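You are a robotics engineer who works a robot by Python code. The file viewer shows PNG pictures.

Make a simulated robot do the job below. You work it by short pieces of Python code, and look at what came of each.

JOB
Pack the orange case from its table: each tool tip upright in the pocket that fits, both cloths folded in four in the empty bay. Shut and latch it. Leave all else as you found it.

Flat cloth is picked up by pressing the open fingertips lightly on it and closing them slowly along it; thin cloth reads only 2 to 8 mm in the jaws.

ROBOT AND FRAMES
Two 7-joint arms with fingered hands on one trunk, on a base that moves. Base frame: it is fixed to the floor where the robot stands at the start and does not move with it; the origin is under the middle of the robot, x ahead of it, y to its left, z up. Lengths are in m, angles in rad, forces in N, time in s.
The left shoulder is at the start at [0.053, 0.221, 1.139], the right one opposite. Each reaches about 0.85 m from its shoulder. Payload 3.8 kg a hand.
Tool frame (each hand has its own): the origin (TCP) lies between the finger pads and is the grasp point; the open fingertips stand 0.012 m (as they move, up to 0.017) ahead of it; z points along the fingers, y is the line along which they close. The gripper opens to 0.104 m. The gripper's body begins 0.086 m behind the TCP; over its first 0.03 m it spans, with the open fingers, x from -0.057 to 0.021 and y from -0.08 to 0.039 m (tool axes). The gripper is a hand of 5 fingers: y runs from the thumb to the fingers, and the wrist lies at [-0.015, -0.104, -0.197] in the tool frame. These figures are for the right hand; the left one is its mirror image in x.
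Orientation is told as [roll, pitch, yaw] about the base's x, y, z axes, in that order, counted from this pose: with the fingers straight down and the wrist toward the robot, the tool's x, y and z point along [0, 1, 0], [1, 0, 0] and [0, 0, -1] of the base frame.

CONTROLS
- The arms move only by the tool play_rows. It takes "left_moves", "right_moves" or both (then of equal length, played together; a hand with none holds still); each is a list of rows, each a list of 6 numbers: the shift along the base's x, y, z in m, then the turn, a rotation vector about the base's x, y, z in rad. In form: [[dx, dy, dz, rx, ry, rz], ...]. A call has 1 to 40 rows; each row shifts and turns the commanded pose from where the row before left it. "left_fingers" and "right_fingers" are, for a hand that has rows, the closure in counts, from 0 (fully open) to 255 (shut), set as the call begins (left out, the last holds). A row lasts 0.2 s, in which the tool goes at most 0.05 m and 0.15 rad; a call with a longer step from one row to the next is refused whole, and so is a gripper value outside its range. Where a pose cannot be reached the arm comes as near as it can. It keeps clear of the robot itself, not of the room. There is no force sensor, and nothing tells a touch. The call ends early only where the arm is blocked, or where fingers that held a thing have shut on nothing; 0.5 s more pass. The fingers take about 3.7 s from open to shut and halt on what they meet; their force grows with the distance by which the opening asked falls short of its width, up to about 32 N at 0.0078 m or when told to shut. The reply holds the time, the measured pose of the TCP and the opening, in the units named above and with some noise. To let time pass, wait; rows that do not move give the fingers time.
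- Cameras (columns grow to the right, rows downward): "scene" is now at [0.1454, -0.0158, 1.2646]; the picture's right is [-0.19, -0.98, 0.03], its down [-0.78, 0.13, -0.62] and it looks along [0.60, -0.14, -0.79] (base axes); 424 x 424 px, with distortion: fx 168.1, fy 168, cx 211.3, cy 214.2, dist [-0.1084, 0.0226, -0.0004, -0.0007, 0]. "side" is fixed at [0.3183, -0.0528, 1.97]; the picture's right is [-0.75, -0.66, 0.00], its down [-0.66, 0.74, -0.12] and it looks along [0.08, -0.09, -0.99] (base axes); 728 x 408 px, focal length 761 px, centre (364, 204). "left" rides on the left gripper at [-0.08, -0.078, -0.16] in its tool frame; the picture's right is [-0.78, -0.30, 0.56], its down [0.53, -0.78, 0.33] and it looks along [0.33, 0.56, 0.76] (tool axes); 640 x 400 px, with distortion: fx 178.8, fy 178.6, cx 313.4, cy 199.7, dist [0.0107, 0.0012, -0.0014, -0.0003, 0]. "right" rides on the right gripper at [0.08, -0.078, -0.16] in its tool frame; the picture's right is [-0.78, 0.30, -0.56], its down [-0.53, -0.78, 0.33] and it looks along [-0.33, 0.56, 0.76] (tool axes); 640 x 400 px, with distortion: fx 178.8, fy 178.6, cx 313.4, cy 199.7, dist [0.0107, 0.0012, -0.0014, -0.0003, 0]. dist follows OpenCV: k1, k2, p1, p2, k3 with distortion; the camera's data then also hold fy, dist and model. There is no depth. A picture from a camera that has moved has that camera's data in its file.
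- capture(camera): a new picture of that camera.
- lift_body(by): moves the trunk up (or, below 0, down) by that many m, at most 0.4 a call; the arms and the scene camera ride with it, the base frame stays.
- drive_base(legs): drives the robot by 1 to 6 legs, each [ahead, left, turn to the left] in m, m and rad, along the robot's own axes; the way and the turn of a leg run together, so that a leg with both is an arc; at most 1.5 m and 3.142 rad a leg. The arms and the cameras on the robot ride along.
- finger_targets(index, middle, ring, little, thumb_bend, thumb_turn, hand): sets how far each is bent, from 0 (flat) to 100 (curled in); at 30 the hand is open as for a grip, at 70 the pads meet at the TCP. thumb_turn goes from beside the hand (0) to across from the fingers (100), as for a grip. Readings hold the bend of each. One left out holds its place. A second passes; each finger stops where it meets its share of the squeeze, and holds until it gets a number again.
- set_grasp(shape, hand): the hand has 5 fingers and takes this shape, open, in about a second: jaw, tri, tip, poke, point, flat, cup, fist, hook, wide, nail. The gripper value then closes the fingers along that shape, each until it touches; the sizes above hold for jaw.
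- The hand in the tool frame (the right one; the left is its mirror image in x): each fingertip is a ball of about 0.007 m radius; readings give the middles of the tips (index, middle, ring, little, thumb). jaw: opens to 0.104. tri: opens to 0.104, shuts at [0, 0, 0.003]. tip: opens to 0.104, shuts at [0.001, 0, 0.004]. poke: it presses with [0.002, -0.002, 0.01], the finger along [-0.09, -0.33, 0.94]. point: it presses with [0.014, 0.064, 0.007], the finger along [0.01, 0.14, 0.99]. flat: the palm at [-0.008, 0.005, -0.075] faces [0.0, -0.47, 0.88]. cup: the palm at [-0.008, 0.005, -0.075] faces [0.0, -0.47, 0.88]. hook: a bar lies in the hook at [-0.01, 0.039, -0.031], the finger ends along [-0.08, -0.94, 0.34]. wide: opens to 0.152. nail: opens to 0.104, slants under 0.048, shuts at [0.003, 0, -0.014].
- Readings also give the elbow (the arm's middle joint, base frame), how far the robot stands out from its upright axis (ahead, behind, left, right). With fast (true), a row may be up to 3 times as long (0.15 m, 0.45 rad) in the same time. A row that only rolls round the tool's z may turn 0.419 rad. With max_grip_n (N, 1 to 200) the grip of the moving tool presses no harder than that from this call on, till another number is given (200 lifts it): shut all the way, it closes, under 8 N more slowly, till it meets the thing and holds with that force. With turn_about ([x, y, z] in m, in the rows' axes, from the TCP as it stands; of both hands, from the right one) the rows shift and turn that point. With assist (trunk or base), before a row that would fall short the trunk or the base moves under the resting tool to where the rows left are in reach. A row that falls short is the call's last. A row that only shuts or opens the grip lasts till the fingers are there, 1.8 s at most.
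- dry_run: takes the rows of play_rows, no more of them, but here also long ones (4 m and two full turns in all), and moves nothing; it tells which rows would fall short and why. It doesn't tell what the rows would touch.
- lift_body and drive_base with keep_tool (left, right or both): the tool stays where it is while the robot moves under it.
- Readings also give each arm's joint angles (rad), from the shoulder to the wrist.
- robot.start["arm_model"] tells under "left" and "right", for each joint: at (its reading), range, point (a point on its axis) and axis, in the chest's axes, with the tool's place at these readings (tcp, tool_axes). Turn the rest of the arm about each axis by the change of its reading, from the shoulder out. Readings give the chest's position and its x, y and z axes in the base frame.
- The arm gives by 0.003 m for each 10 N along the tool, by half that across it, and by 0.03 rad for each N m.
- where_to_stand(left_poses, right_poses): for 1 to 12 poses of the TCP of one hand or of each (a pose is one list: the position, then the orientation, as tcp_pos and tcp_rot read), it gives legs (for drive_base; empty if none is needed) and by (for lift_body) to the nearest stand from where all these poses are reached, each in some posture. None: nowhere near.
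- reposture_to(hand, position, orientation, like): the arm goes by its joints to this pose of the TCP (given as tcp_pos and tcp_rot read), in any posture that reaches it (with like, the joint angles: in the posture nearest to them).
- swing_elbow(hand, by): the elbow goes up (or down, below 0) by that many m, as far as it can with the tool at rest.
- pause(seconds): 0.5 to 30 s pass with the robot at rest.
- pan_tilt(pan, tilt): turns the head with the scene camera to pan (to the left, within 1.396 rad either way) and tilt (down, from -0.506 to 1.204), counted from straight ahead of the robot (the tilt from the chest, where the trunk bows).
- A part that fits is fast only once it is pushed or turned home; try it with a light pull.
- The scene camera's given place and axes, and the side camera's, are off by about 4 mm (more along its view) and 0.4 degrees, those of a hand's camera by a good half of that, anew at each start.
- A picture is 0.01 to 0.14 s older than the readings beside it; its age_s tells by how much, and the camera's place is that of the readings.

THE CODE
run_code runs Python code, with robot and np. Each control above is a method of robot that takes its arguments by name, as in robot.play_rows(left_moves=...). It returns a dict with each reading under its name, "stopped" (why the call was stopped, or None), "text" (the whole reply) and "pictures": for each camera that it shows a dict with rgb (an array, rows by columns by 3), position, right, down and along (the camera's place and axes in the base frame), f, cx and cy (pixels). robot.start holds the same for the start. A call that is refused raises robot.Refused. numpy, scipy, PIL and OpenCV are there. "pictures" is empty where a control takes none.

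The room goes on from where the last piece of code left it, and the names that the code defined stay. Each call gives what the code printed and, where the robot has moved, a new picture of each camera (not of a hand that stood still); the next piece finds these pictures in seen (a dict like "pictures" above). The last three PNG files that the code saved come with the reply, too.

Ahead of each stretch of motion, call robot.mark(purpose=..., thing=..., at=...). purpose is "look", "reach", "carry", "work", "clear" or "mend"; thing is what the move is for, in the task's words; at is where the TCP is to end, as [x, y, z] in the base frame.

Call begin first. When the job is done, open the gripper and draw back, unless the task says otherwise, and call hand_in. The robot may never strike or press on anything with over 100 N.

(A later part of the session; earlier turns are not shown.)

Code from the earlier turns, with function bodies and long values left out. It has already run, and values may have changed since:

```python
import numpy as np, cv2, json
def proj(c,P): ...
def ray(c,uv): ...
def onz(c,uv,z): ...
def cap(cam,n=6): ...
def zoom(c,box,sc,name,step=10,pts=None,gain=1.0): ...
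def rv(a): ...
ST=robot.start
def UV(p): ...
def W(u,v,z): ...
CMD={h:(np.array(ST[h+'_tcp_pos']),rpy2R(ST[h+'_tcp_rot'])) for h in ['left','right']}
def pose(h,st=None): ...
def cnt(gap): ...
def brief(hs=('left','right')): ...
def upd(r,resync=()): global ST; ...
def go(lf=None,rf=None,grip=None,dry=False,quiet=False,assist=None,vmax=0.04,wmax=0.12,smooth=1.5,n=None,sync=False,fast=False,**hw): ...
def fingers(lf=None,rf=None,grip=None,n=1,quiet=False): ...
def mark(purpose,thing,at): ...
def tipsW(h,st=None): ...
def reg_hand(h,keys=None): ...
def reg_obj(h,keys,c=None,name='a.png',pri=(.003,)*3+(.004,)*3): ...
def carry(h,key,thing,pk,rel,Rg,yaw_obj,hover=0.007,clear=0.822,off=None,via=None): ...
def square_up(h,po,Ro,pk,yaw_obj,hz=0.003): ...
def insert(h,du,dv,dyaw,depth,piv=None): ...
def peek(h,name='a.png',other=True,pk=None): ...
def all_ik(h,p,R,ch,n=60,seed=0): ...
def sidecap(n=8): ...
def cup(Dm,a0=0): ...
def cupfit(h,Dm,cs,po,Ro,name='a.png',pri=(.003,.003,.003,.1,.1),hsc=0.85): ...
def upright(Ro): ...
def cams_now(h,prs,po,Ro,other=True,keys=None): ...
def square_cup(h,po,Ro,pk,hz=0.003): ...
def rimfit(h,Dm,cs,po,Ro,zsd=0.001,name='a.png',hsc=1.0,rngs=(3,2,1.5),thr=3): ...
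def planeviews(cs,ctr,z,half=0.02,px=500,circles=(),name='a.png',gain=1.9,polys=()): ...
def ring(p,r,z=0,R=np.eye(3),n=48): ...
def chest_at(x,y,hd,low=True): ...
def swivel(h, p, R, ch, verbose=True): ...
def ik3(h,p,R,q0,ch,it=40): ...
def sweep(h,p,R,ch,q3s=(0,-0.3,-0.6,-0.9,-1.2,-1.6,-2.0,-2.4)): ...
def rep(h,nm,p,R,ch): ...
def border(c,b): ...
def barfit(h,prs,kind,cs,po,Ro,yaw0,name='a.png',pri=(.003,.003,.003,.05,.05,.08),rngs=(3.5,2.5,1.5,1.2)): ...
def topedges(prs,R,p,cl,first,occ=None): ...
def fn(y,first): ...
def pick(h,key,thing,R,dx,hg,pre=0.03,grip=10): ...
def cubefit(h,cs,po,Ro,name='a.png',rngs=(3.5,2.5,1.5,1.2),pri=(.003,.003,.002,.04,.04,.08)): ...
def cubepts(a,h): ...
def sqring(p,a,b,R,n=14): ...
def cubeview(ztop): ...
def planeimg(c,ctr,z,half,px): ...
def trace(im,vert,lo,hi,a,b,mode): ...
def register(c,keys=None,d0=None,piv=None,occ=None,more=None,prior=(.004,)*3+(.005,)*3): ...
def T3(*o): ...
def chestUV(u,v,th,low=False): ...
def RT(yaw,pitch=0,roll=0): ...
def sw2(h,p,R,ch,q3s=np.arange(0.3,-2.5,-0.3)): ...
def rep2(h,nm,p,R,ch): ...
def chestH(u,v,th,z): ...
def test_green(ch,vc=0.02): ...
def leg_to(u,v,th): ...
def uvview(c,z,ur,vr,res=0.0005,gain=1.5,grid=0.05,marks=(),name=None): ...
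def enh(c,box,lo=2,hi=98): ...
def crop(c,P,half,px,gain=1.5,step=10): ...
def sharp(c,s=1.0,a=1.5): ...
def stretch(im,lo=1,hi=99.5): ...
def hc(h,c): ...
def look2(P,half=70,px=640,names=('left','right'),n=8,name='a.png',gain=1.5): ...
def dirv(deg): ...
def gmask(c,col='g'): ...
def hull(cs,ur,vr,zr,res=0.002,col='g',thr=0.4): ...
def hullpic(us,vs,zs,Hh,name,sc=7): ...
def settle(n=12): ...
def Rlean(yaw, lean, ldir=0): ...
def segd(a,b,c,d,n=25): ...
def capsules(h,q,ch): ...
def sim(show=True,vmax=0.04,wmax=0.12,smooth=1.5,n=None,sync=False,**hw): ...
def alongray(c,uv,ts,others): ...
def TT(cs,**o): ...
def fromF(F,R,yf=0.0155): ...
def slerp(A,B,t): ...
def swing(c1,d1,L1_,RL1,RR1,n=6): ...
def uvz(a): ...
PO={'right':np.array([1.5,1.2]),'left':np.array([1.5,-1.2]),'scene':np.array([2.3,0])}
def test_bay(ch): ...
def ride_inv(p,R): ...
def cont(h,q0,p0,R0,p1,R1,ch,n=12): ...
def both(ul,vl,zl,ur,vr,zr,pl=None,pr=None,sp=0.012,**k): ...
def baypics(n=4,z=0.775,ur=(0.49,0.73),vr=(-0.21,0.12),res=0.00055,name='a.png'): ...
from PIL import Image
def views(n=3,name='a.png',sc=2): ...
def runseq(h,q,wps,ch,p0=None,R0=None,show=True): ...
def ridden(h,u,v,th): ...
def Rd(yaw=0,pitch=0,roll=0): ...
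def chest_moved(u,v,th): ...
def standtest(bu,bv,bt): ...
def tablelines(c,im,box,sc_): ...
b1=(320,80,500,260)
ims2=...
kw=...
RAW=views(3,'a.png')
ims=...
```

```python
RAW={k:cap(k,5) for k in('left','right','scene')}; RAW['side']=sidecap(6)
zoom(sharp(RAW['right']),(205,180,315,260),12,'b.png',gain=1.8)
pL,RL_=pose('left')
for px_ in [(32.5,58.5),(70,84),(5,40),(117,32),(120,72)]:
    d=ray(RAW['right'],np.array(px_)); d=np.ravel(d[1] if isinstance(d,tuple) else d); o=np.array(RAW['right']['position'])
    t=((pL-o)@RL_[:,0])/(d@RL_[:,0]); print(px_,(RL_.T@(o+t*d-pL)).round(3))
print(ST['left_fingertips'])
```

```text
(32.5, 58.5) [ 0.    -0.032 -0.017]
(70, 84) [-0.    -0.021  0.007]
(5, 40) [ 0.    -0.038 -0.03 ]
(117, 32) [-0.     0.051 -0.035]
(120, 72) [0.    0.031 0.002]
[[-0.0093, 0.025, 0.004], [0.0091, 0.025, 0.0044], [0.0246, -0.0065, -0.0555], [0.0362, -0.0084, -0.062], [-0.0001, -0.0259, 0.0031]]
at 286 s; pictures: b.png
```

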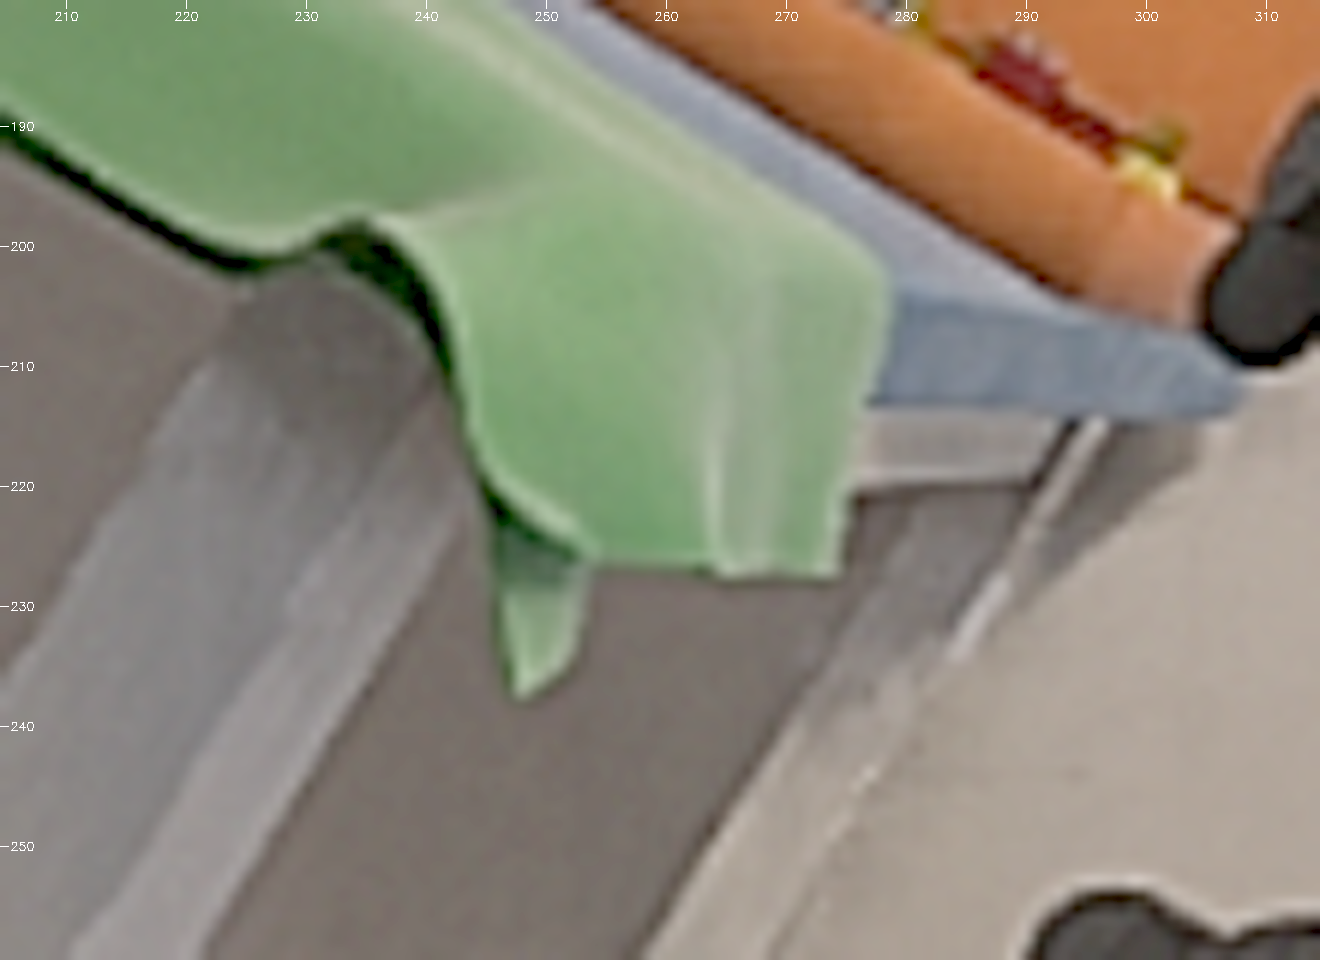

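```python
def onplane(c,px_,n_,d_):
    d=ray(c,np.array(px_,float)); d=np.ravel(d[1] if isinstance(d,tuple) else d); o=np.array(c['position'])
    t=(d_-o@n_)/(d@n_); p=o+t*d; return np.r_[UV(p),p[2]].round(3)
EU=uvz([1,0,0]); EV=uvz([0,1,0])
rc=RAW['right']
for nm,px_ in [('top edge',(279,203.5)),('under',(277,213.5)),('top2',(300,207)),('under2',(300,214))]:
    print(nm,onplane(rc,np.array(px_)+PO['right'],EV,-0.354))
for nm,px_ in [('spine end',(274.5,227.5)),('mid',(264,227)),('near',(255,226))]:
    print(nm,[onplane(rc,np.array(px_)+PO['right'],EV,v_) for v_ in (-0.362,-0.37,-0.38)])
for nm,o in [('spine',dict(right=(274.5,227.5),side=(416,129))),('botR',dict(left=(582,171.5),right=(248,237.5),side=(469,157))),('topR',dict(left=(579,157),right=(254,226),side=(458,146)))]:
    p=TT(RAW,**o); print(nm,UV(p).round(3),p[2].round(3))
for nm,px_ in [('leg r',(241,212)),('leg m',(228,232))]:
    print(nm,[onplane(rc,np.array(px_)+PO['right'],EV,v_) for v_ in (-0.345,-0.335,-0.325)])
def Ru(deg): return rv(EU*np.radians(deg))
for yw,pt in [(60,70),(70,75),(45,75)]:
    Rp=RT(yw,pt,0); print('yaw',yw,'pitch',pt)
    for dz in (0,-0.06,-0.11):
        x,y,hd=ST['robot x, y, heading']; b_=UV(np.array([x,y,0])); ch=chestH(b_[0],b_[1],np.degrees(hd)-9,1.1956+dz); print(' dz',dz)
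        runseq('right',np.array(ST['right_joint angles']),[('hook',W(0.35,-0.348,0.738),Rp),('pinch',W(0.35,-0.37,0.762),Rp),('top',W(0.35,-0.29,0.86),Ru(-45)@Rp),('end',W(0.35,-0.19,0.785),Ru(-90)@Rp)],ch,*CMD['right'])
```

```text
top edge [ 0.436 -0.354  0.758]
under [ 0.462 -0.354  0.733]
top2 [ 0.647 -0.354  0.76 ]
under2 [ 0.715 -0.354  0.733]
spine end [array([ 0.477, -0.362,  0.699]), array([ 0.447, -0.37 ,  0.707]), array([ 0.41 , -0.38 ,  0.716])]
mid [array([ 0.407, -0.362,  0.706]), array([ 0.383, -0.37 ,  0.713]), array([ 0.352, -0.38 ,  0.722])]
near [array([ 0.362, -0.362,  0.712]), array([ 0.341, -0.37 ,  0.719]), array([ 0.314, -0.38 ,  0.727])]
[ 0.3875 -0.3819] 0.721 [2.1, 2.4]
spine [ 0.388 -0.382] 0.721
[ 0.2857 -0.389 ] 0.713 [6.5, 3.2, 0.9]
botR [ 0.286 -0.389] 0.713
[ 0.3008 -0.3915] 0.725 [23.4, 6.2, 6.0]
topR [ 0.301 -0.391] 0.725
leg r [array([ 0.325, -0.345,  0.729]), array([ 0.345, -0.335,  0.723]), array([ 0.366, -0.325,  0.717])]
leg m [array([ 0.323, -0.345,  0.694]), array([ 0.343, -0.335,  0.685]), array([ 0.363, -0.325,  0.676])]
yaw 60 pitch 70
 dz 0
   r hook    err 0.022 0.05 q [ 0.7   0.26 -0.68  0.25 -0.26  1.44  0.73] elb [ 0.01 -0.5 ] 0.97 wr [ 0.23 -0.54] 0.73 wr_ch [ 0.48 -0.33 -0.42] el_ch [ 0.24 -0.28 -0.2 ]
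   r pinch   err 0.013 0.03 q [ 0.71  0.28 -0.45  0.25 -0.49  1.49  0.8 ] elb [ 0.01 -0.5 ] 0.98 wr [ 0.24 -0.56] 0.75 wr_ch [ 0.49 -0.36 -0.41] el_ch [ 0.25 -0.29 -0.2 ]
   r top     err 0.000 0.00 q [ 0.83  0.83 -1.08  1.57 -1.19  0.41  1.74] elb [-0.01 -0.64] 1.04 wr [ 0.25 -0.45] 0.98 wr_ch [ 0.49 -0.24 -0.18] el_ch [ 0.21 -0.42 -0.14]
   r end     err 0.000 0.00 q [ 1.21  0.29 -1.56  1.31 -2.36  0.86  2.77] elb [ 0.08 -0.49] 1.07 wr [ 0.25 -0.22] 0.98 wr_ch [ 0.49 -0.01 -0.17] el_ch [ 0.31 -0.28 -0.1 ]
 dz -0.06
   r hook    err 0.000 0.00 q [ 0.61  0.48 -0.69  0.77 -0.18  1.24  0.81] elb [-0.02 -0.56] 0.9 wr [ 0.25 -0.55] 0.71 wr_ch [ 0.51 -0.34 -0.35] el_ch [ 0.21 -0.34 -0.21]
   r pinch   err 0.000 0.00 q [ 0.58  0.57 -0.67  0.9  -0.16  1.2   0.86] elb [-0.03 -0.58] 0.9 wr [ 0.25 -0.57] 0.73 wr_ch [ 0.5  -0.36 -0.33] el_ch [ 0.2  -0.36 -0.2 ]
   r top     err 0.000 0.00 q [ 1.38  1.01 -1.57  1.79 -0.94  0.23  1.81] elb [ 0.02 -0.67] 1.07 wr [ 0.25 -0.45] 0.98 wr_ch [ 0.47 -0.24 -0.08] el_ch [ 0.22 -0.45 -0.03]
   r end     err 0.000 0.00 q [ 2.13 -0.03 -2.54  1.54  1.24 -0.33  0.32] elb [ 0.12 -0.41] 1.22 wr [ 0.25 -0.22] 0.98 wr_ch [ 0.47 -0.01 -0.08] el_ch [ 0.3  -0.2   0.13]
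 dz -0.11
   r hook    err 0.000 0.00 q [ 0.54  0.66 -0.65  1.18 -0.12  1.03  0.86] elb [-0.04 -0.6 ] 0.85 wr [ 0.25 -0.55] 0.71 wr_ch [ 0.5  -0.34 -0.27] el_ch [ 0.18 -0.39 -0.2 ]
   r pinch   err 0.000 0.00 q [ 0.52  0.74 -0.63  1.26 -0.1   1.02  0.9 ] elb [-0.04 -0.62] 0.87 wr [ 0.25 -0.57] 0.73 wr_ch [ 0.49 -0.36 -0.25] el_ch [ 0.17 -0.4  -0.19]
   r top     err 0.000 0.00 q [ 1.66  1.09 -1.69  1.93 -1.11  0.22  2.1 ] elb [ 0.03 -0.68] 1.05 wr [ 0.25 -0.45] 0.98 wr_ch [ 0.44 -0.24 -0.01] el_ch [ 0.2  -0.47  0.01]
   r end     err 0.000 0.00 q [ 1.69  0.42 -1.7   1.68 -2.17  1.    2.98] elb [ 0.14 -0.53] 1.04 wr [ 0.25 -0.22] 0.98 wr_ch [ 0.45 -0.01 -0.  ] el_ch [ 0.32 -0.31  0.03]
yaw 70 pitch 75
 dz 0
   r hook    err 0.040 0.16 q [ 0.78  0.32 -1.18  0.26  0.15  1.5   0.75] elb [ 0.02 -0.5 ] 0.98 wr [ 0.24 -0.55] 0.75 wr_ch [ 0.49 -0.34 -0.41] el_ch [ 0.25 -0.29 -0.19]
   r pinch   err 0.030 0.16 q [ 0.78  0.32 -0.97  0.26 -0.04  1.5   0.81] elb [ 0.02 -0.51] 0.98 wr [ 0.25 -0.56] 0.76 wr_ch [ 0.5  -0.35 -0.4 ] el_ch [ 0.25 -0.29 -0.19]
   r top     err 0.000 0.00 q [ 1.05  0.8  -1.33  1.37 -0.61  0.6   1.35] elb [ 0.02 -0.63] 1.07 wr [ 0.29 -0.47] 0.97 wr_ch [ 0.52 -0.27 -0.18] el_ch [ 0.24 -0.41 -0.1 ]
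   r end     err 0.000 0.00 q [ 1.72  0.09 -2.35  1.19 -1.26  0.39  2.55] elb [ 0.12 -0.44] 1.19 wr [ 0.29 -0.24] 0.99 wr_ch [ 0.53 -0.03 -0.16] el_ch [ 0.33 -0.23  0.02]
 dz -0.06
   r hook    err 0.012 0.03 q [ 0.78  0.36 -0.73  0.41 -0.25  1.55  0.87] elb [ 0.03 -0.52] 0.91 wr [ 0.28 -0.55] 0.7 wr_ch [ 0.53 -0.35 -0.35] el_ch [ 0.25 -0.3  -0.18]
   r pinch   err 0.002 0.00 q [ 0.89  0.31 -0.63  0.2  -0.37  1.7   0.9 ] elb [ 0.05 -0.51] 0.93 wr [ 0.29 -0.58] 0.71 wr_ch [ 0.54 -0.37 -0.34] el_ch [ 0.27 -0.29 -0.16]
   r top     err 0.000 0.00 q [ 1.01  0.89 -1.05  1.61 -0.96  0.64  1.72] elb [ 0.01 -0.65] 1.01 wr [ 0.29 -0.47] 0.97 wr_ch [ 0.5  -0.27 -0.08] el_ch [ 0.22 -0.43 -0.1 ]
   r end     err 0.000 0.00 q [ 1.49  0.38 -1.63  1.43 -1.93  0.9   2.67] elb [ 0.12 -0.51] 1.06 wr [ 0.29 -0.24] 0.99 wr_ch [ 0.51 -0.03 -0.06] el_ch [ 0.32 -0.3  -0.02]
 dz -0.11
   r hook    err 0.000 0.00 q [ 0.71  0.54 -0.71  0.85 -0.18  1.37  0.94] elb [ 0.01 -0.57] 0.86 wr [ 0.29 -0.56] 0.69 wr_ch [ 0.54 -0.35 -0.28] el_ch [ 0.23 -0.35 -0.18]
   r pinch   err 0.000 0.00 q [ 0.69  0.62 -0.69  0.95 -0.16  1.34  0.99] elb [-0.   -0.59] 0.87 wr [ 0.29 -0.58] 0.71 wr_ch [ 0.53 -0.37 -0.26] el_ch [ 0.22 -0.38 -0.18]
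   r top     err 0.000 0.00 q [ 1.26  1.02 -1.2   1.76 -0.91  0.58  1.83] elb [ 0.03 -0.67] 1.0 wr [ 0.29 -0.47] 0.97 wr_ch [ 0.48 -0.27 -0.01] el_ch [ 0.21 -0.45 -0.04]
   r end     err 0.000 0.00 q [ 1.74  0.43 -1.73  1.57 -1.82  0.91  2.77] elb [ 0.14 -0.53] 1.06 wr [ 0.29 -0.24] 0.99 wr_ch [ 0.48 -0.03  0.02] el_ch [ 0.31 -0.32  0.04]
yaw 45 pitch 75
 dz 0
   r hook    err 0.011 0.03 q [ 0.58  0.22 -0.54  0.34 -0.14  1.36  0.55] elb [-0.02 -0.49] 0.95 wr [ 0.2  -0.51] 0.7 wr_ch [ 0.45 -0.3  -0.46] el_ch [ 0.22 -0.27 -0.23]
   r pinch   err 0.000 0.00 q [ 0.62  0.23 -0.45  0.29 -0.23  1.42  0.6 ] elb [-0.01 -0.49] 0.96 wr [ 0.21 -0.53] 0.71 wr_ch [ 0.46 -0.32 -0.45] el_ch [ 0.23 -0.28 -0.22]
   r top     err 0.000 0.00 q [ 0.68  0.85 -1.05  1.68 -0.59  0.08  0.99] elb [-0.04 -0.64] 1.02 wr [ 0.21 -0.44] 0.94 wr_ch [ 0.44 -0.23 -0.22] el_ch [ 0.18 -0.42 -0.16]
   r end     err 0.000 0.00 q [ 1.64  0.19 -2.3   1.48  0.3  -0.58  0.65] elb [ 0.11 -0.47] 1.17 wr [ 0.21 -0.24] 0.95 wr_ch [ 0.45 -0.03 -0.21] el_ch [ 0.33 -0.26  0.  ]
 dz -0.06
   r hook    err 0.000 0.00 q [ 0.4   0.43 -0.52  0.98 -0.07  1.07  0.59] elb [-0.06 -0.55] 0.87 wr [ 0.21 -0.51] 0.69 wr_ch [ 0.47 -0.3  -0.38] el_ch [ 0.17 -0.33 -0.24]
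   r pinch   err 0.000 0.00 q [ 0.36  0.51 -0.49  1.09 -0.05  1.02  0.64] elb [-0.08 -0.57] 0.88 wr [ 0.21 -0.53] 0.71 wr_ch [ 0.46 -0.32 -0.35] el_ch [ 0.16 -0.35 -0.24]
   r top     err 0.000 0.00 q [ 0.98  1.03 -1.25  1.9  -0.32 -0.05  0.9 ] elb [-0.01 -0.67] 1.02 wr [ 0.21 -0.44] 0.94 wr_ch [ 0.43 -0.23 -0.13] el_ch [ 0.19 -0.46 -0.09]
   r end     err 0.000 0.00 q [ 1.78  0.34 -2.15  1.71  0.43 -0.71  0.44] elb [ 0.13 -0.51] 1.13 wr [ 0.21 -0.24] 0.95 wr_ch [ 0.43 -0.03 -0.12] el_ch [ 0.32 -0.29  0.04]
 dz -0.11
   r hook    err 0.000 0.00 q [ 0.32  0.56 -0.47  1.33 -0.02  0.88  0.61] elb [-0.08 -0.58] 0.83 wr [ 0.21 -0.51] 0.69 wr_ch [ 0.46 -0.3  -0.3 ] el_ch [ 0.14 -0.37 -0.23]
   r pinch   err 0.000 0.00 q [ 0.29  0.63 -0.43  1.41  0.01  0.85  0.65] elb [-0.09 -0.6 ] 0.84 wr [ 0.21 -0.53] 0.71 wr_ch [ 0.45 -0.32 -0.28] el_ch [ 0.14 -0.38 -0.22]
   r top     err 0.000 0.00 q [ 1.29  1.14 -1.42  2.06 -0.13 -0.13  0.85] elb [ 0.   -0.69] 1.01 wr [ 0.21 -0.44] 0.94 wr_ch [ 0.41 -0.23 -0.05] el_ch [ 0.18 -0.47 -0.04]
   r end     err 0.000 0.00 q [ 1.93  0.41 -2.08  1.86  0.55 -0.79  0.35] elb [ 0.14 -0.53] 1.1 wr [ 0.21 -0.24] 0.95 wr_ch [ 0.41 -0.03 -0.05] el_ch [ 0.31 -0.31  0.08]
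at 286 s; pictures: none, as the robot has not moved
```

```python
RP2=RT(58,72,0)
def tcp_for_thumb(T,g,R): return T-R@np.array([0,-(g/2+0.008),0.003])
pre=tcp_for_thumb(W(0.335,-0.398,0.702),0.07,RP2); print(UV(pre),pre[2])
mark('reach','green cloth',tcp_for_thumb(W(0.356,-0.358,0.702),0.07,RP2))
r=robot.lift_body(by=-0.07); upd(r,resync=['left','right']); brief()
kw=dict(right=[(W(0.295,-0.445,0.728),RT(42,65,2)),(pre,RP2,0.02)])
sim(**kw); go(rf=cnt(0.07),**kw)
RAW=views(3,'a.png')
```

```text
[ 0.3405 -0.3892] 0.7438224811838164
left tcp [ 0.2513 -0.0917  0.7214] uv [ 0.2339 -0.1299] rpy [ -7.8 -51.9   8.7] err mm [0. 0. 0.] gap 0.0354 elb [-0.2328  0.088   0.856 ] v=0.123 q [-0.089, 0.511, -0.698, 1.895, -1.627, -0.66, 1.984]
right tcp [ 0.3284 -0.4085  0.7017] uv [ 0.2605 -0.4548] rpy [  4.8 -55.   34.2] err mm [0. 0. 0.] gap 0.0482 elb [-0.1022 -0.6551  0.896 ] v=-0.631 q [-0.201, 0.707, -0.209, 1.628, 0.106, 0.555, 0.496]
t 287.7 chest [-0.1613, -0.2524, 1.1231] base [-0.1819, -0.255, 0.189] stopped: None
right N 8 err 0.0000 q [ 0.53  0.58 -0.63  0.91 -0.13  1.23  0.82] elbow [-0.04 -0.59] 0.89 wrist [ 0.24 -0.58] 0.71
arm-arm (0.237, 0, 'cam', 'cam') left max v 0.201 lowest over table (9,)
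right tcp [ 0.3978 -0.3305  0.743 ] uv [ 0.3412 -0.3887] rpy [  0.3 -71.8  66.9] err mm [ 0.6  0.6 -0.8] gap 0.0704 elb [ 0.055  -0.5839  0.8861] v=-0.585 q [0.531, 0.578, -0.623, 0.908, -0.14, 1.234, 0.829]
t 289.5 chest [-0.1605, -0.2523, 1.1229] base [-0.1819, -0.255, 0.189] stopped: None
at 290 s; pictures: scene, right, left, side, a.png
```

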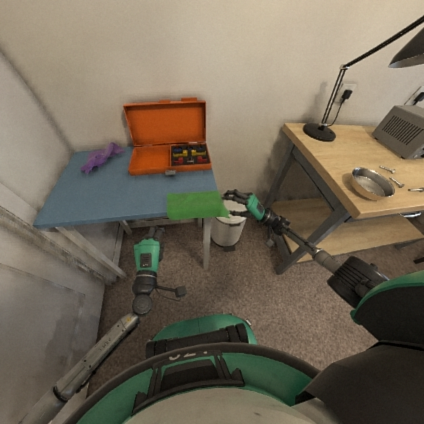

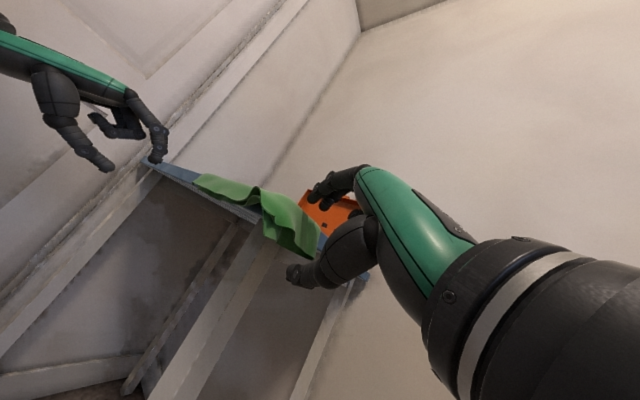

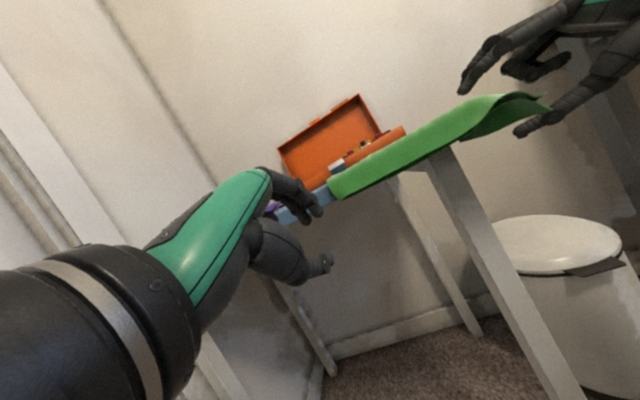

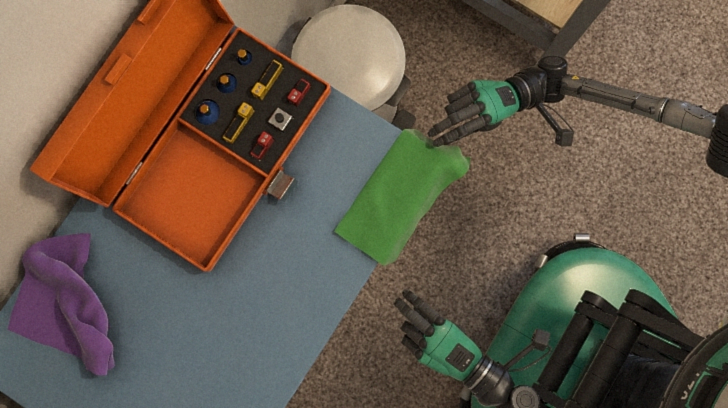

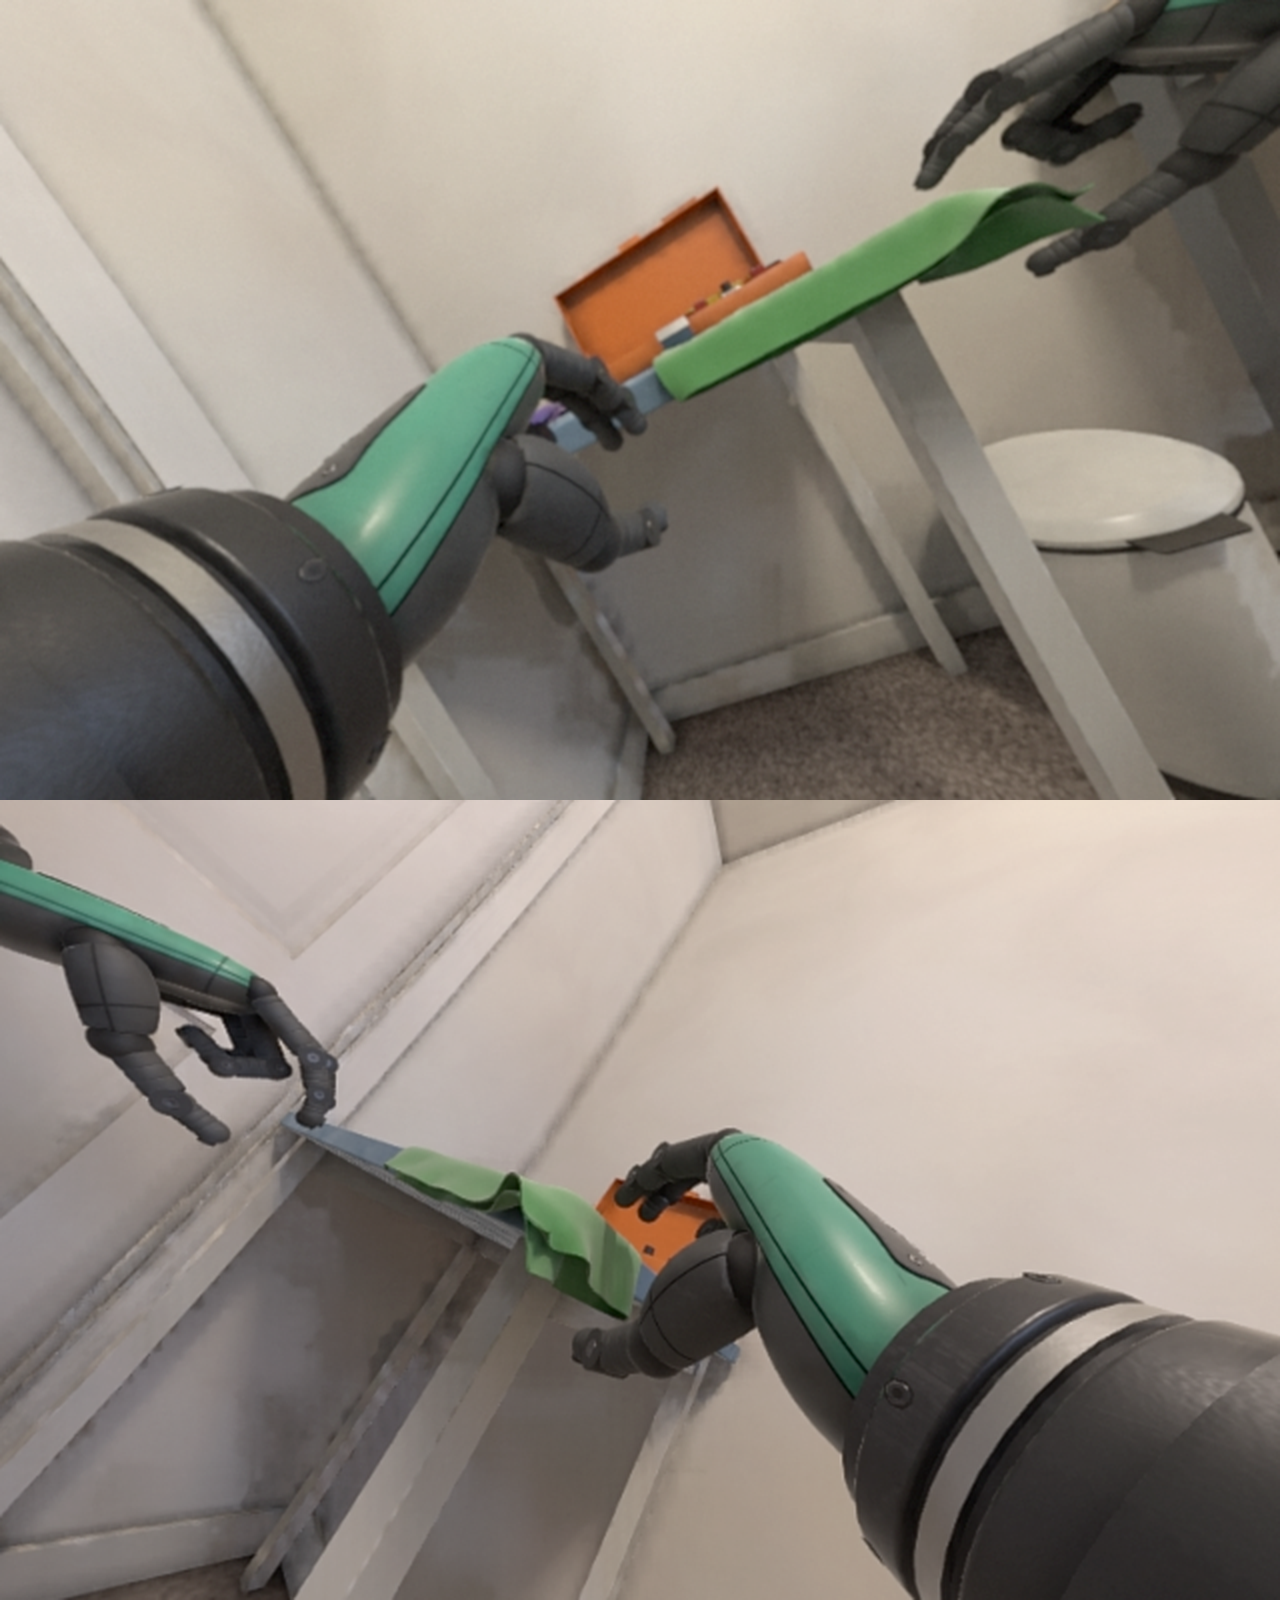

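```python
RAW={k:cap(k,6) for k in('left','right')}; RAW['side']=sidecap(6)
tp=tipsW('right'); 
ims=[zoom(sharp(RAW['right']),(235,175,345,295),7,'b.png',gain=1.8,pts=proj(RAW['right'],tp[[0,1,4]])), zoom(sharp(RAW['left']),(440,55,560,175),7,'b.png',gain=1.8,pts=proj(RAW['left'],tp[[0,1,4]]))]
Image.fromarray(np.hstack(ims)).save('b.png')
print([np.r_[UV(p_),p_[2]].round(3) for p_ in tp])
```

```text
[array([ 0.343, -0.37 ,  0.782]), array([ 0.358, -0.379,  0.782]), array([ 0.334, -0.448,  0.754]), array([ 0.34 , -0.46 ,  0.754]), array([ 0.335, -0.397,  0.702])]
at 290 s; pictures: b.png
```

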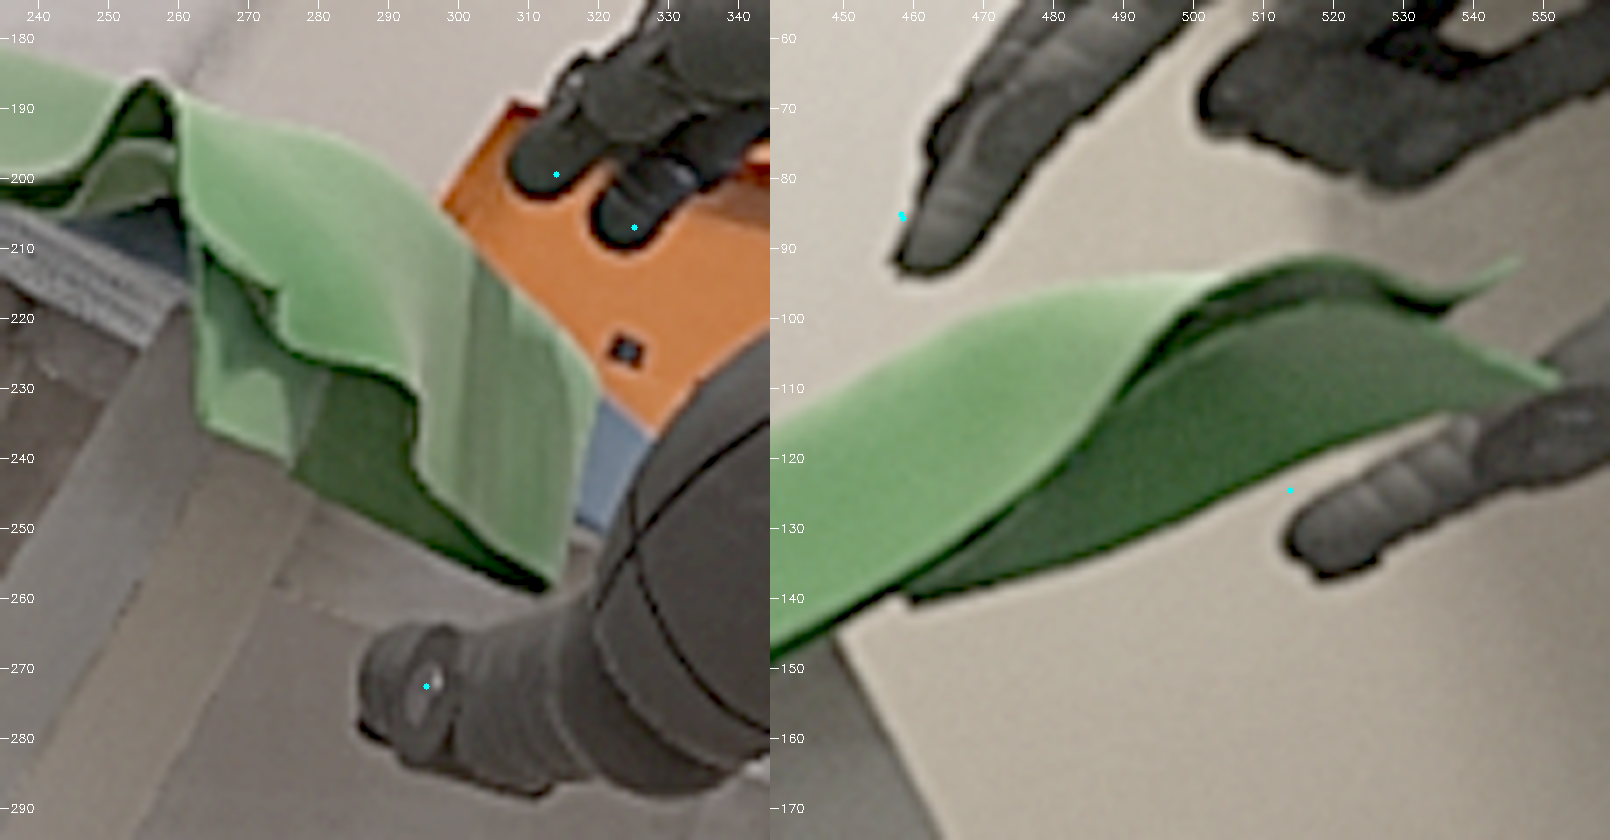

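```python
for off in [(-4.5,-4.0),(0,0)]:
  for nm,l_,r_ in [('spine',(459,140.5),(313,259)),('corner',(552,109),(263,235)),('topcorner',(546.5,91.5),(274,217))]:
    p=T3((RAW['left'],np.array(l_)+off),(RAW['right'],np.array(r_)+PO['right'])); print(nm,UV(p).round(3),p[2].round(3))
  for l_ in [(480,135),(500,126),(520,117)]:
    print(l_,[onplane(RAW['left'],np.array(l_)+off,EU,u_) for u_ in (0.37,0.35,0.33)])
for r_ in [(300,253),(288,247),(276,242)]:
    print(r_,[onplane(RAW['right'],np.array(r_)+PO['right'],EV,v_) for v_ in (-0.362,-0.37,-0.378)])
```

```text
[ 0.4044 -0.3721] 0.718 [1.2, 1.4]
spine [ 0.404 -0.372] 0.718
[ 0.2837 -0.3889] 0.716 [1.4, 1.6]
corner [ 0.284 -0.389] 0.716
[ 0.2829 -0.3903] 0.734 [0.7, 0.7]
topcorner [ 0.283 -0.39 ] 0.734
(480, 135) [array([ 0.37 , -0.38 ,  0.713]), array([ 0.35 , -0.368,  0.716]), array([ 0.33 , -0.356,  0.719])]
(500, 126) [array([ 0.37 , -0.406,  0.71 ]), array([ 0.35 , -0.392,  0.714]), array([ 0.33 , -0.378,  0.717])]
(520, 117) [array([ 0.37 , -0.431,  0.708]), array([ 0.35 , -0.415,  0.712]), array([ 0.33 , -0.4  ,  0.715])]
[ 0.4003 -0.3734] 0.714 [3.8, 4.3]
spine [ 0.4   -0.373] 0.714
[ 0.2824 -0.3894] 0.714 [3.9, 4.5]
corner [ 0.282 -0.389] 0.714
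[ 0.2816 -0.3911] 0.731 [3.3, 3.4]
topcorner [ 0.282 -0.391] 0.731
(480, 135) [array([ 0.37 , -0.383,  0.704]), array([ 0.35 , -0.37 ,  0.708]), array([ 0.33 , -0.358,  0.712])]
(500, 126) [array([ 0.37 , -0.409,  0.702]), array([ 0.35 , -0.395,  0.706]), array([ 0.33 , -0.381,  0.71 ])]
(520, 117) [array([ 0.37 , -0.433,  0.7  ]), array([ 0.35 , -0.418,  0.704]), array([ 0.33 , -0.402,  0.708])]
(300, 253) [array([ 0.385, -0.362,  0.719]), array([ 0.373, -0.37 ,  0.719]), array([ 0.36 , -0.378,  0.719])]
(288, 247) [array([ 0.356, -0.362,  0.719]), array([ 0.345, -0.37 ,  0.719]), array([ 0.335, -0.378,  0.719])]
(276, 242) [array([ 0.333, -0.362,  0.718]), array([ 0.323, -0.37 ,  0.718]), array([ 0.314, -0.378,  0.718])]
at 290 s; pictures: none, as the robot has not moved
```

```python
T_=lambda u,v,z,g: tcp_for_thumb(W(u,v,z),g,RP2)
kw=dict(right=[(T_(0.358,-0.352,0.701,0.07),RP2,0.014),(T_(0.358,-0.352,0.707,0.07),RP2,0.006),(T_(0.356,-0.364,0.718,0.07),RP2,0.007),(T_(0.355,-0.372,0.731,0.07),RP2,0.007)])
sim(**kw); go(smooth=1.0,**kw)
def pinchview(bR=(235,175,345,295),bL=(440,55,560,175),n=5,h='right'):
    R_={k:cap(k,n) for k in('left','right')}
    ims=[cv2.resize(zoom(sharp(R_['right']),bR,7,'b.png',gain=1.8),(int((bR[2]-bR[0])*840/(bR[3]-bR[1])),840)), cv2.resize(zoom(sharp(R_['left']),bL,7,'b.png',gain=1.8),(int((bL[2]-bL[0])*840/(bL[3]-bL[1])),840))]
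    Image.fromarray(np.hstack(ims)).save('b.png'); print([np.r_[UV(p_),p_[2]].round(3).tolist() for p_ in tipsW(h)[[0,1,4]]]); return R_
RAW=pinchview((235,185,345,305),(410,50,550,170))
```

```text
right N 11 err 0.0000 q [ 0.55  0.58 -0.63  1.01 -0.14  1.12  0.86] elbow [-0.03 -0.59] 0.89 wrist [ 0.26 -0.56] 0.73
arm-arm (0.21, 4, 'fing', 'fing') left max v 0.201 lowest over table (9,)
right tcp [ 0.4135 -0.3022  0.7716] uv [ 0.3611 -0.3632] rpy [  0.9 -72.   66.2] err mm [ 0.6  0.1 -1.2] gap 0.0704 elb [ 0.0599 -0.5831  0.889 ] v=-0.585 q [0.555, 0.576, -0.627, 1.005, -0.145, 1.121, 0.862]
t 292.0 chest [-0.1606, -0.2525, 1.1229] base [-0.1819, -0.255, 0.189] stopped: None
[[0.363, -0.344, 0.811], [0.378, -0.354, 0.811], [0.355, -0.372, 0.73]]
at 292 s; pictures: scene, right, side, b.png
```

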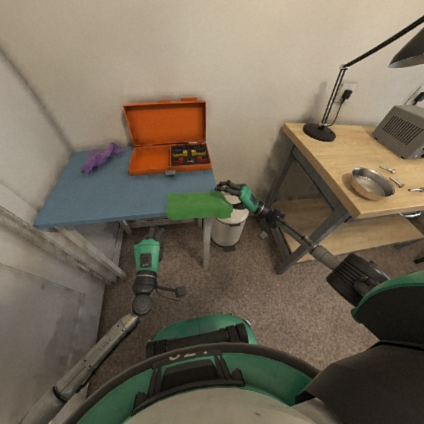

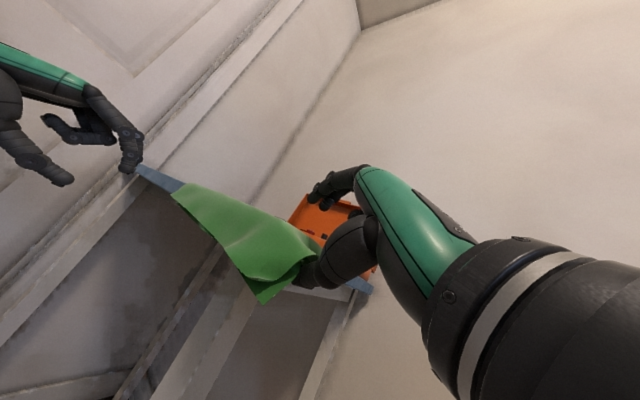

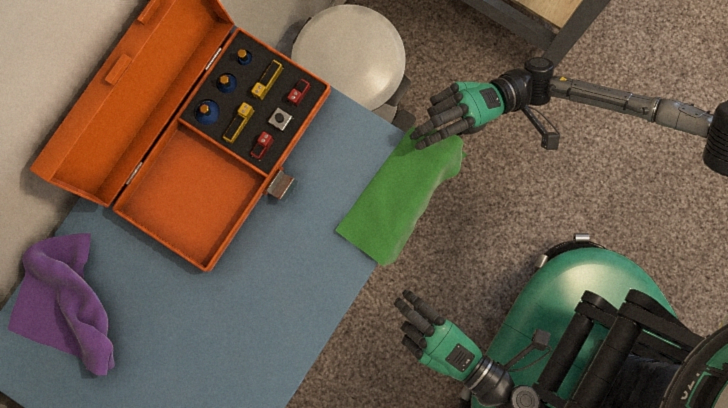

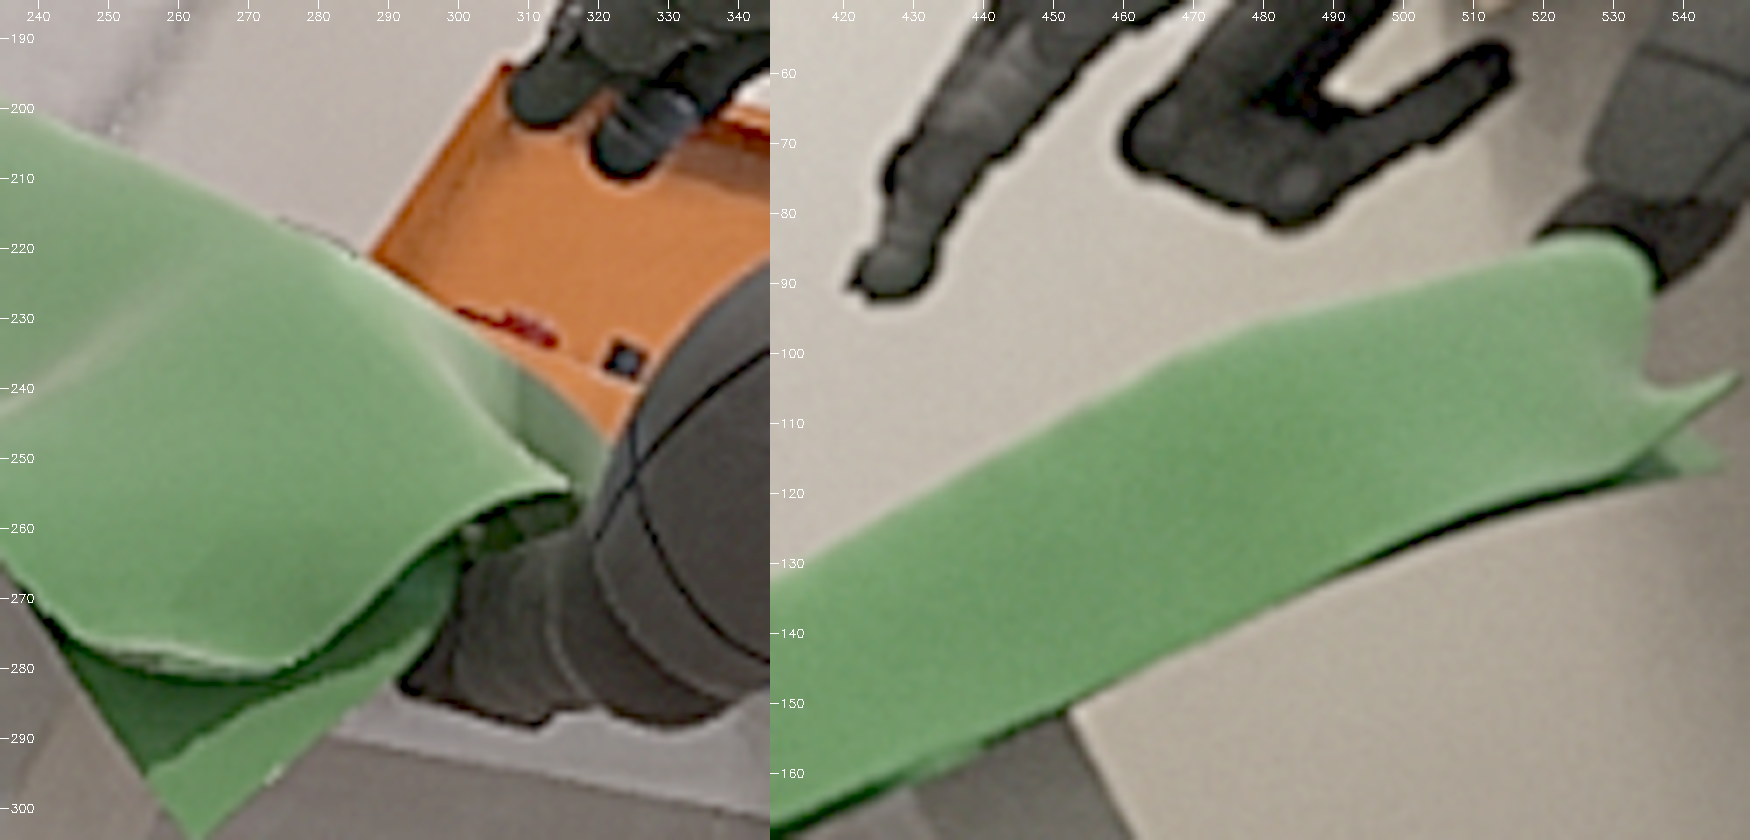

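```python
go(right=[(W(0.356,-0.372,0.770),RP2,0.001)],rf=255,grip=7,quiet=True)
print(ST['right_finger_gap'],ST['right_fingertips'],ST['time_s'])
if ST['right_finger_gap']>0.006:
    fingers(rf=255,grip=7)
RAW=pinchview((235,185,345,305),(410,50,550,170))
```

```text
0.0 [[0.0094, 0.0021, 0.0035], [-0.0084, 0.0034, 0.0063], [-0.0252, -0.006, -0.0623], [-0.0375, -0.006, -0.067], [-0.0018, -0.0121, 0.0052]] 298.0
[[0.351, -0.363, 0.77], [0.368, -0.37, 0.77], [0.359, -0.372, 0.756]]
at 298 s; pictures: scene, right, side, b.png
```

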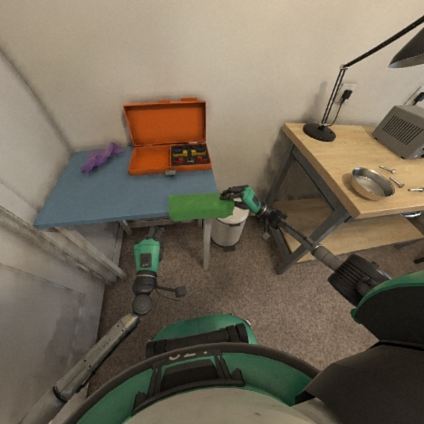

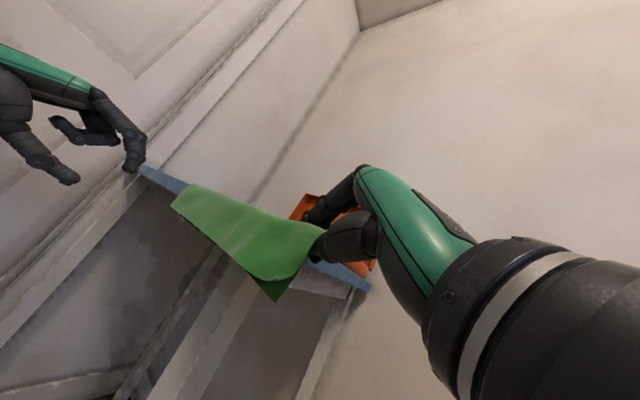

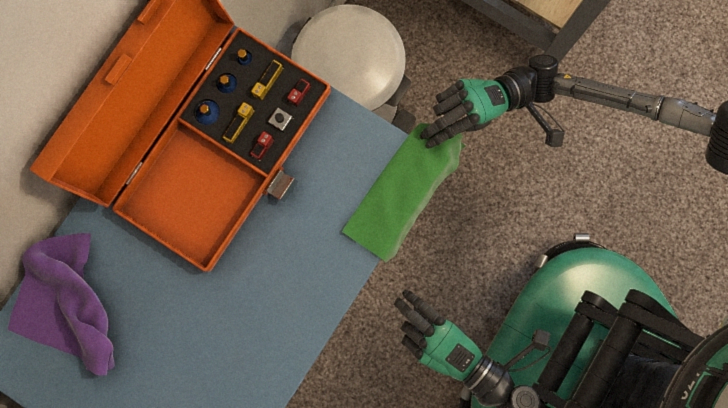

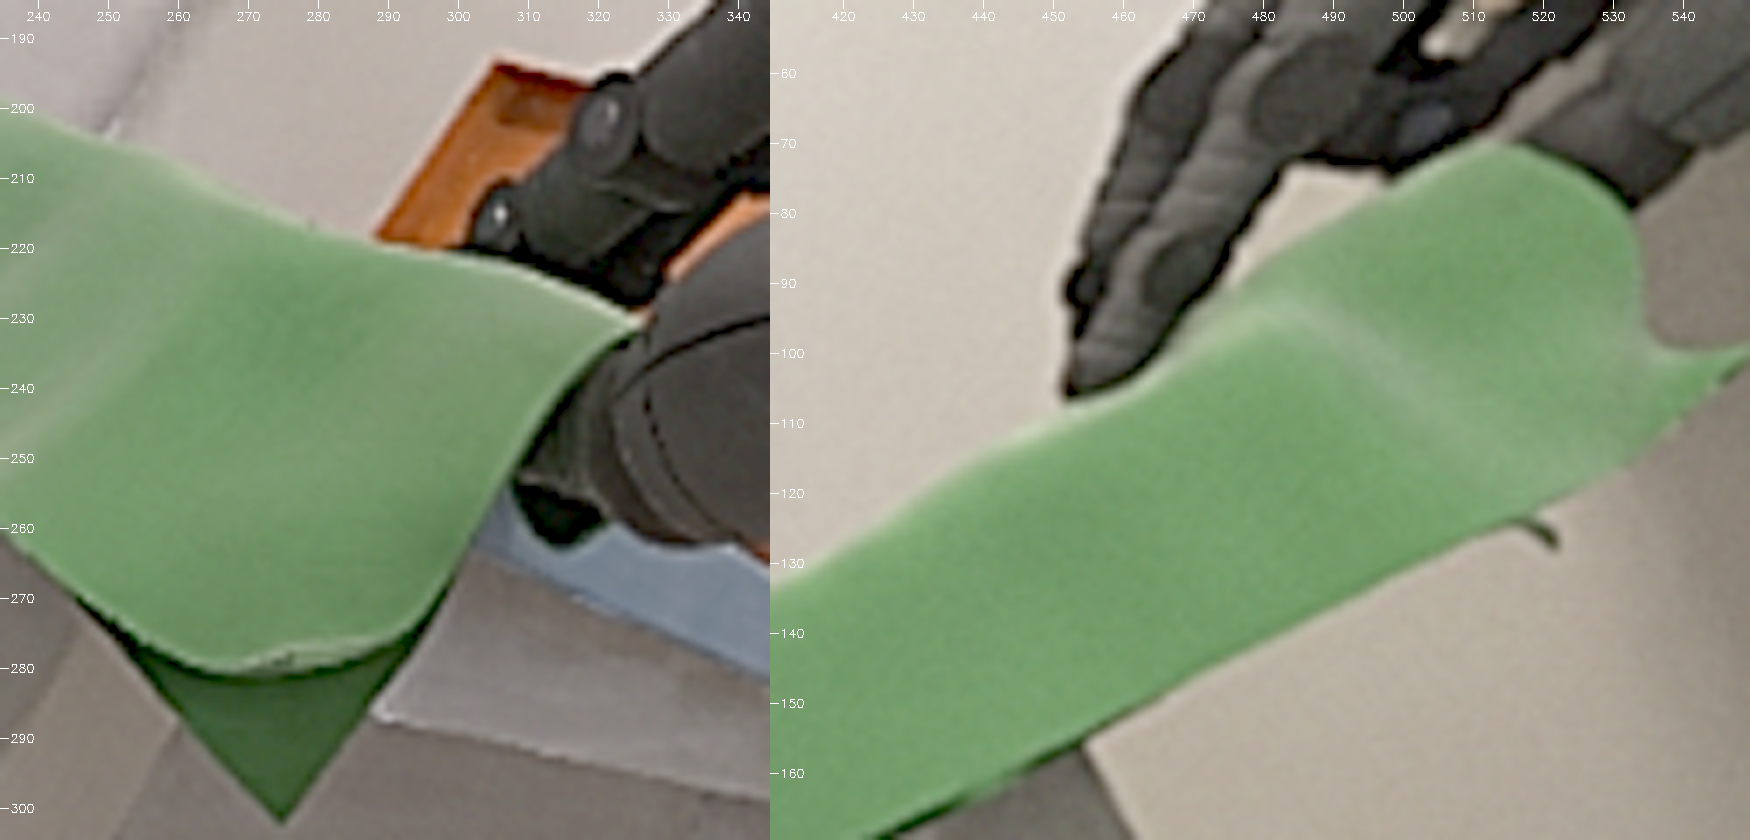

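```python
sd=sidecap(6); b1=(320,100,490,270)
Image.fromarray(tablelines(sd,zoom(sharp(sd),b1,6,'c.png',gain=1.3),b1,6)).save('c.png')
for px_ in [(341,232),(378,180),(415,126),(384,261),(462,145),(428,124)]: print(px_,UV(onz(sd,px_,0.768)).round(3))
```

```text
(341, 232) [[ 0.394 -0.163]]
(378, 180) [[ 0.39  -0.265]]
(415, 126) [[ 0.387 -0.371]]
(384, 261) [[ 0.312 -0.161]]
(462, 145) [[ 0.307 -0.385]]
(428, 124) [[ 0.371 -0.385]]
at 298 s; pictures: c.png
```

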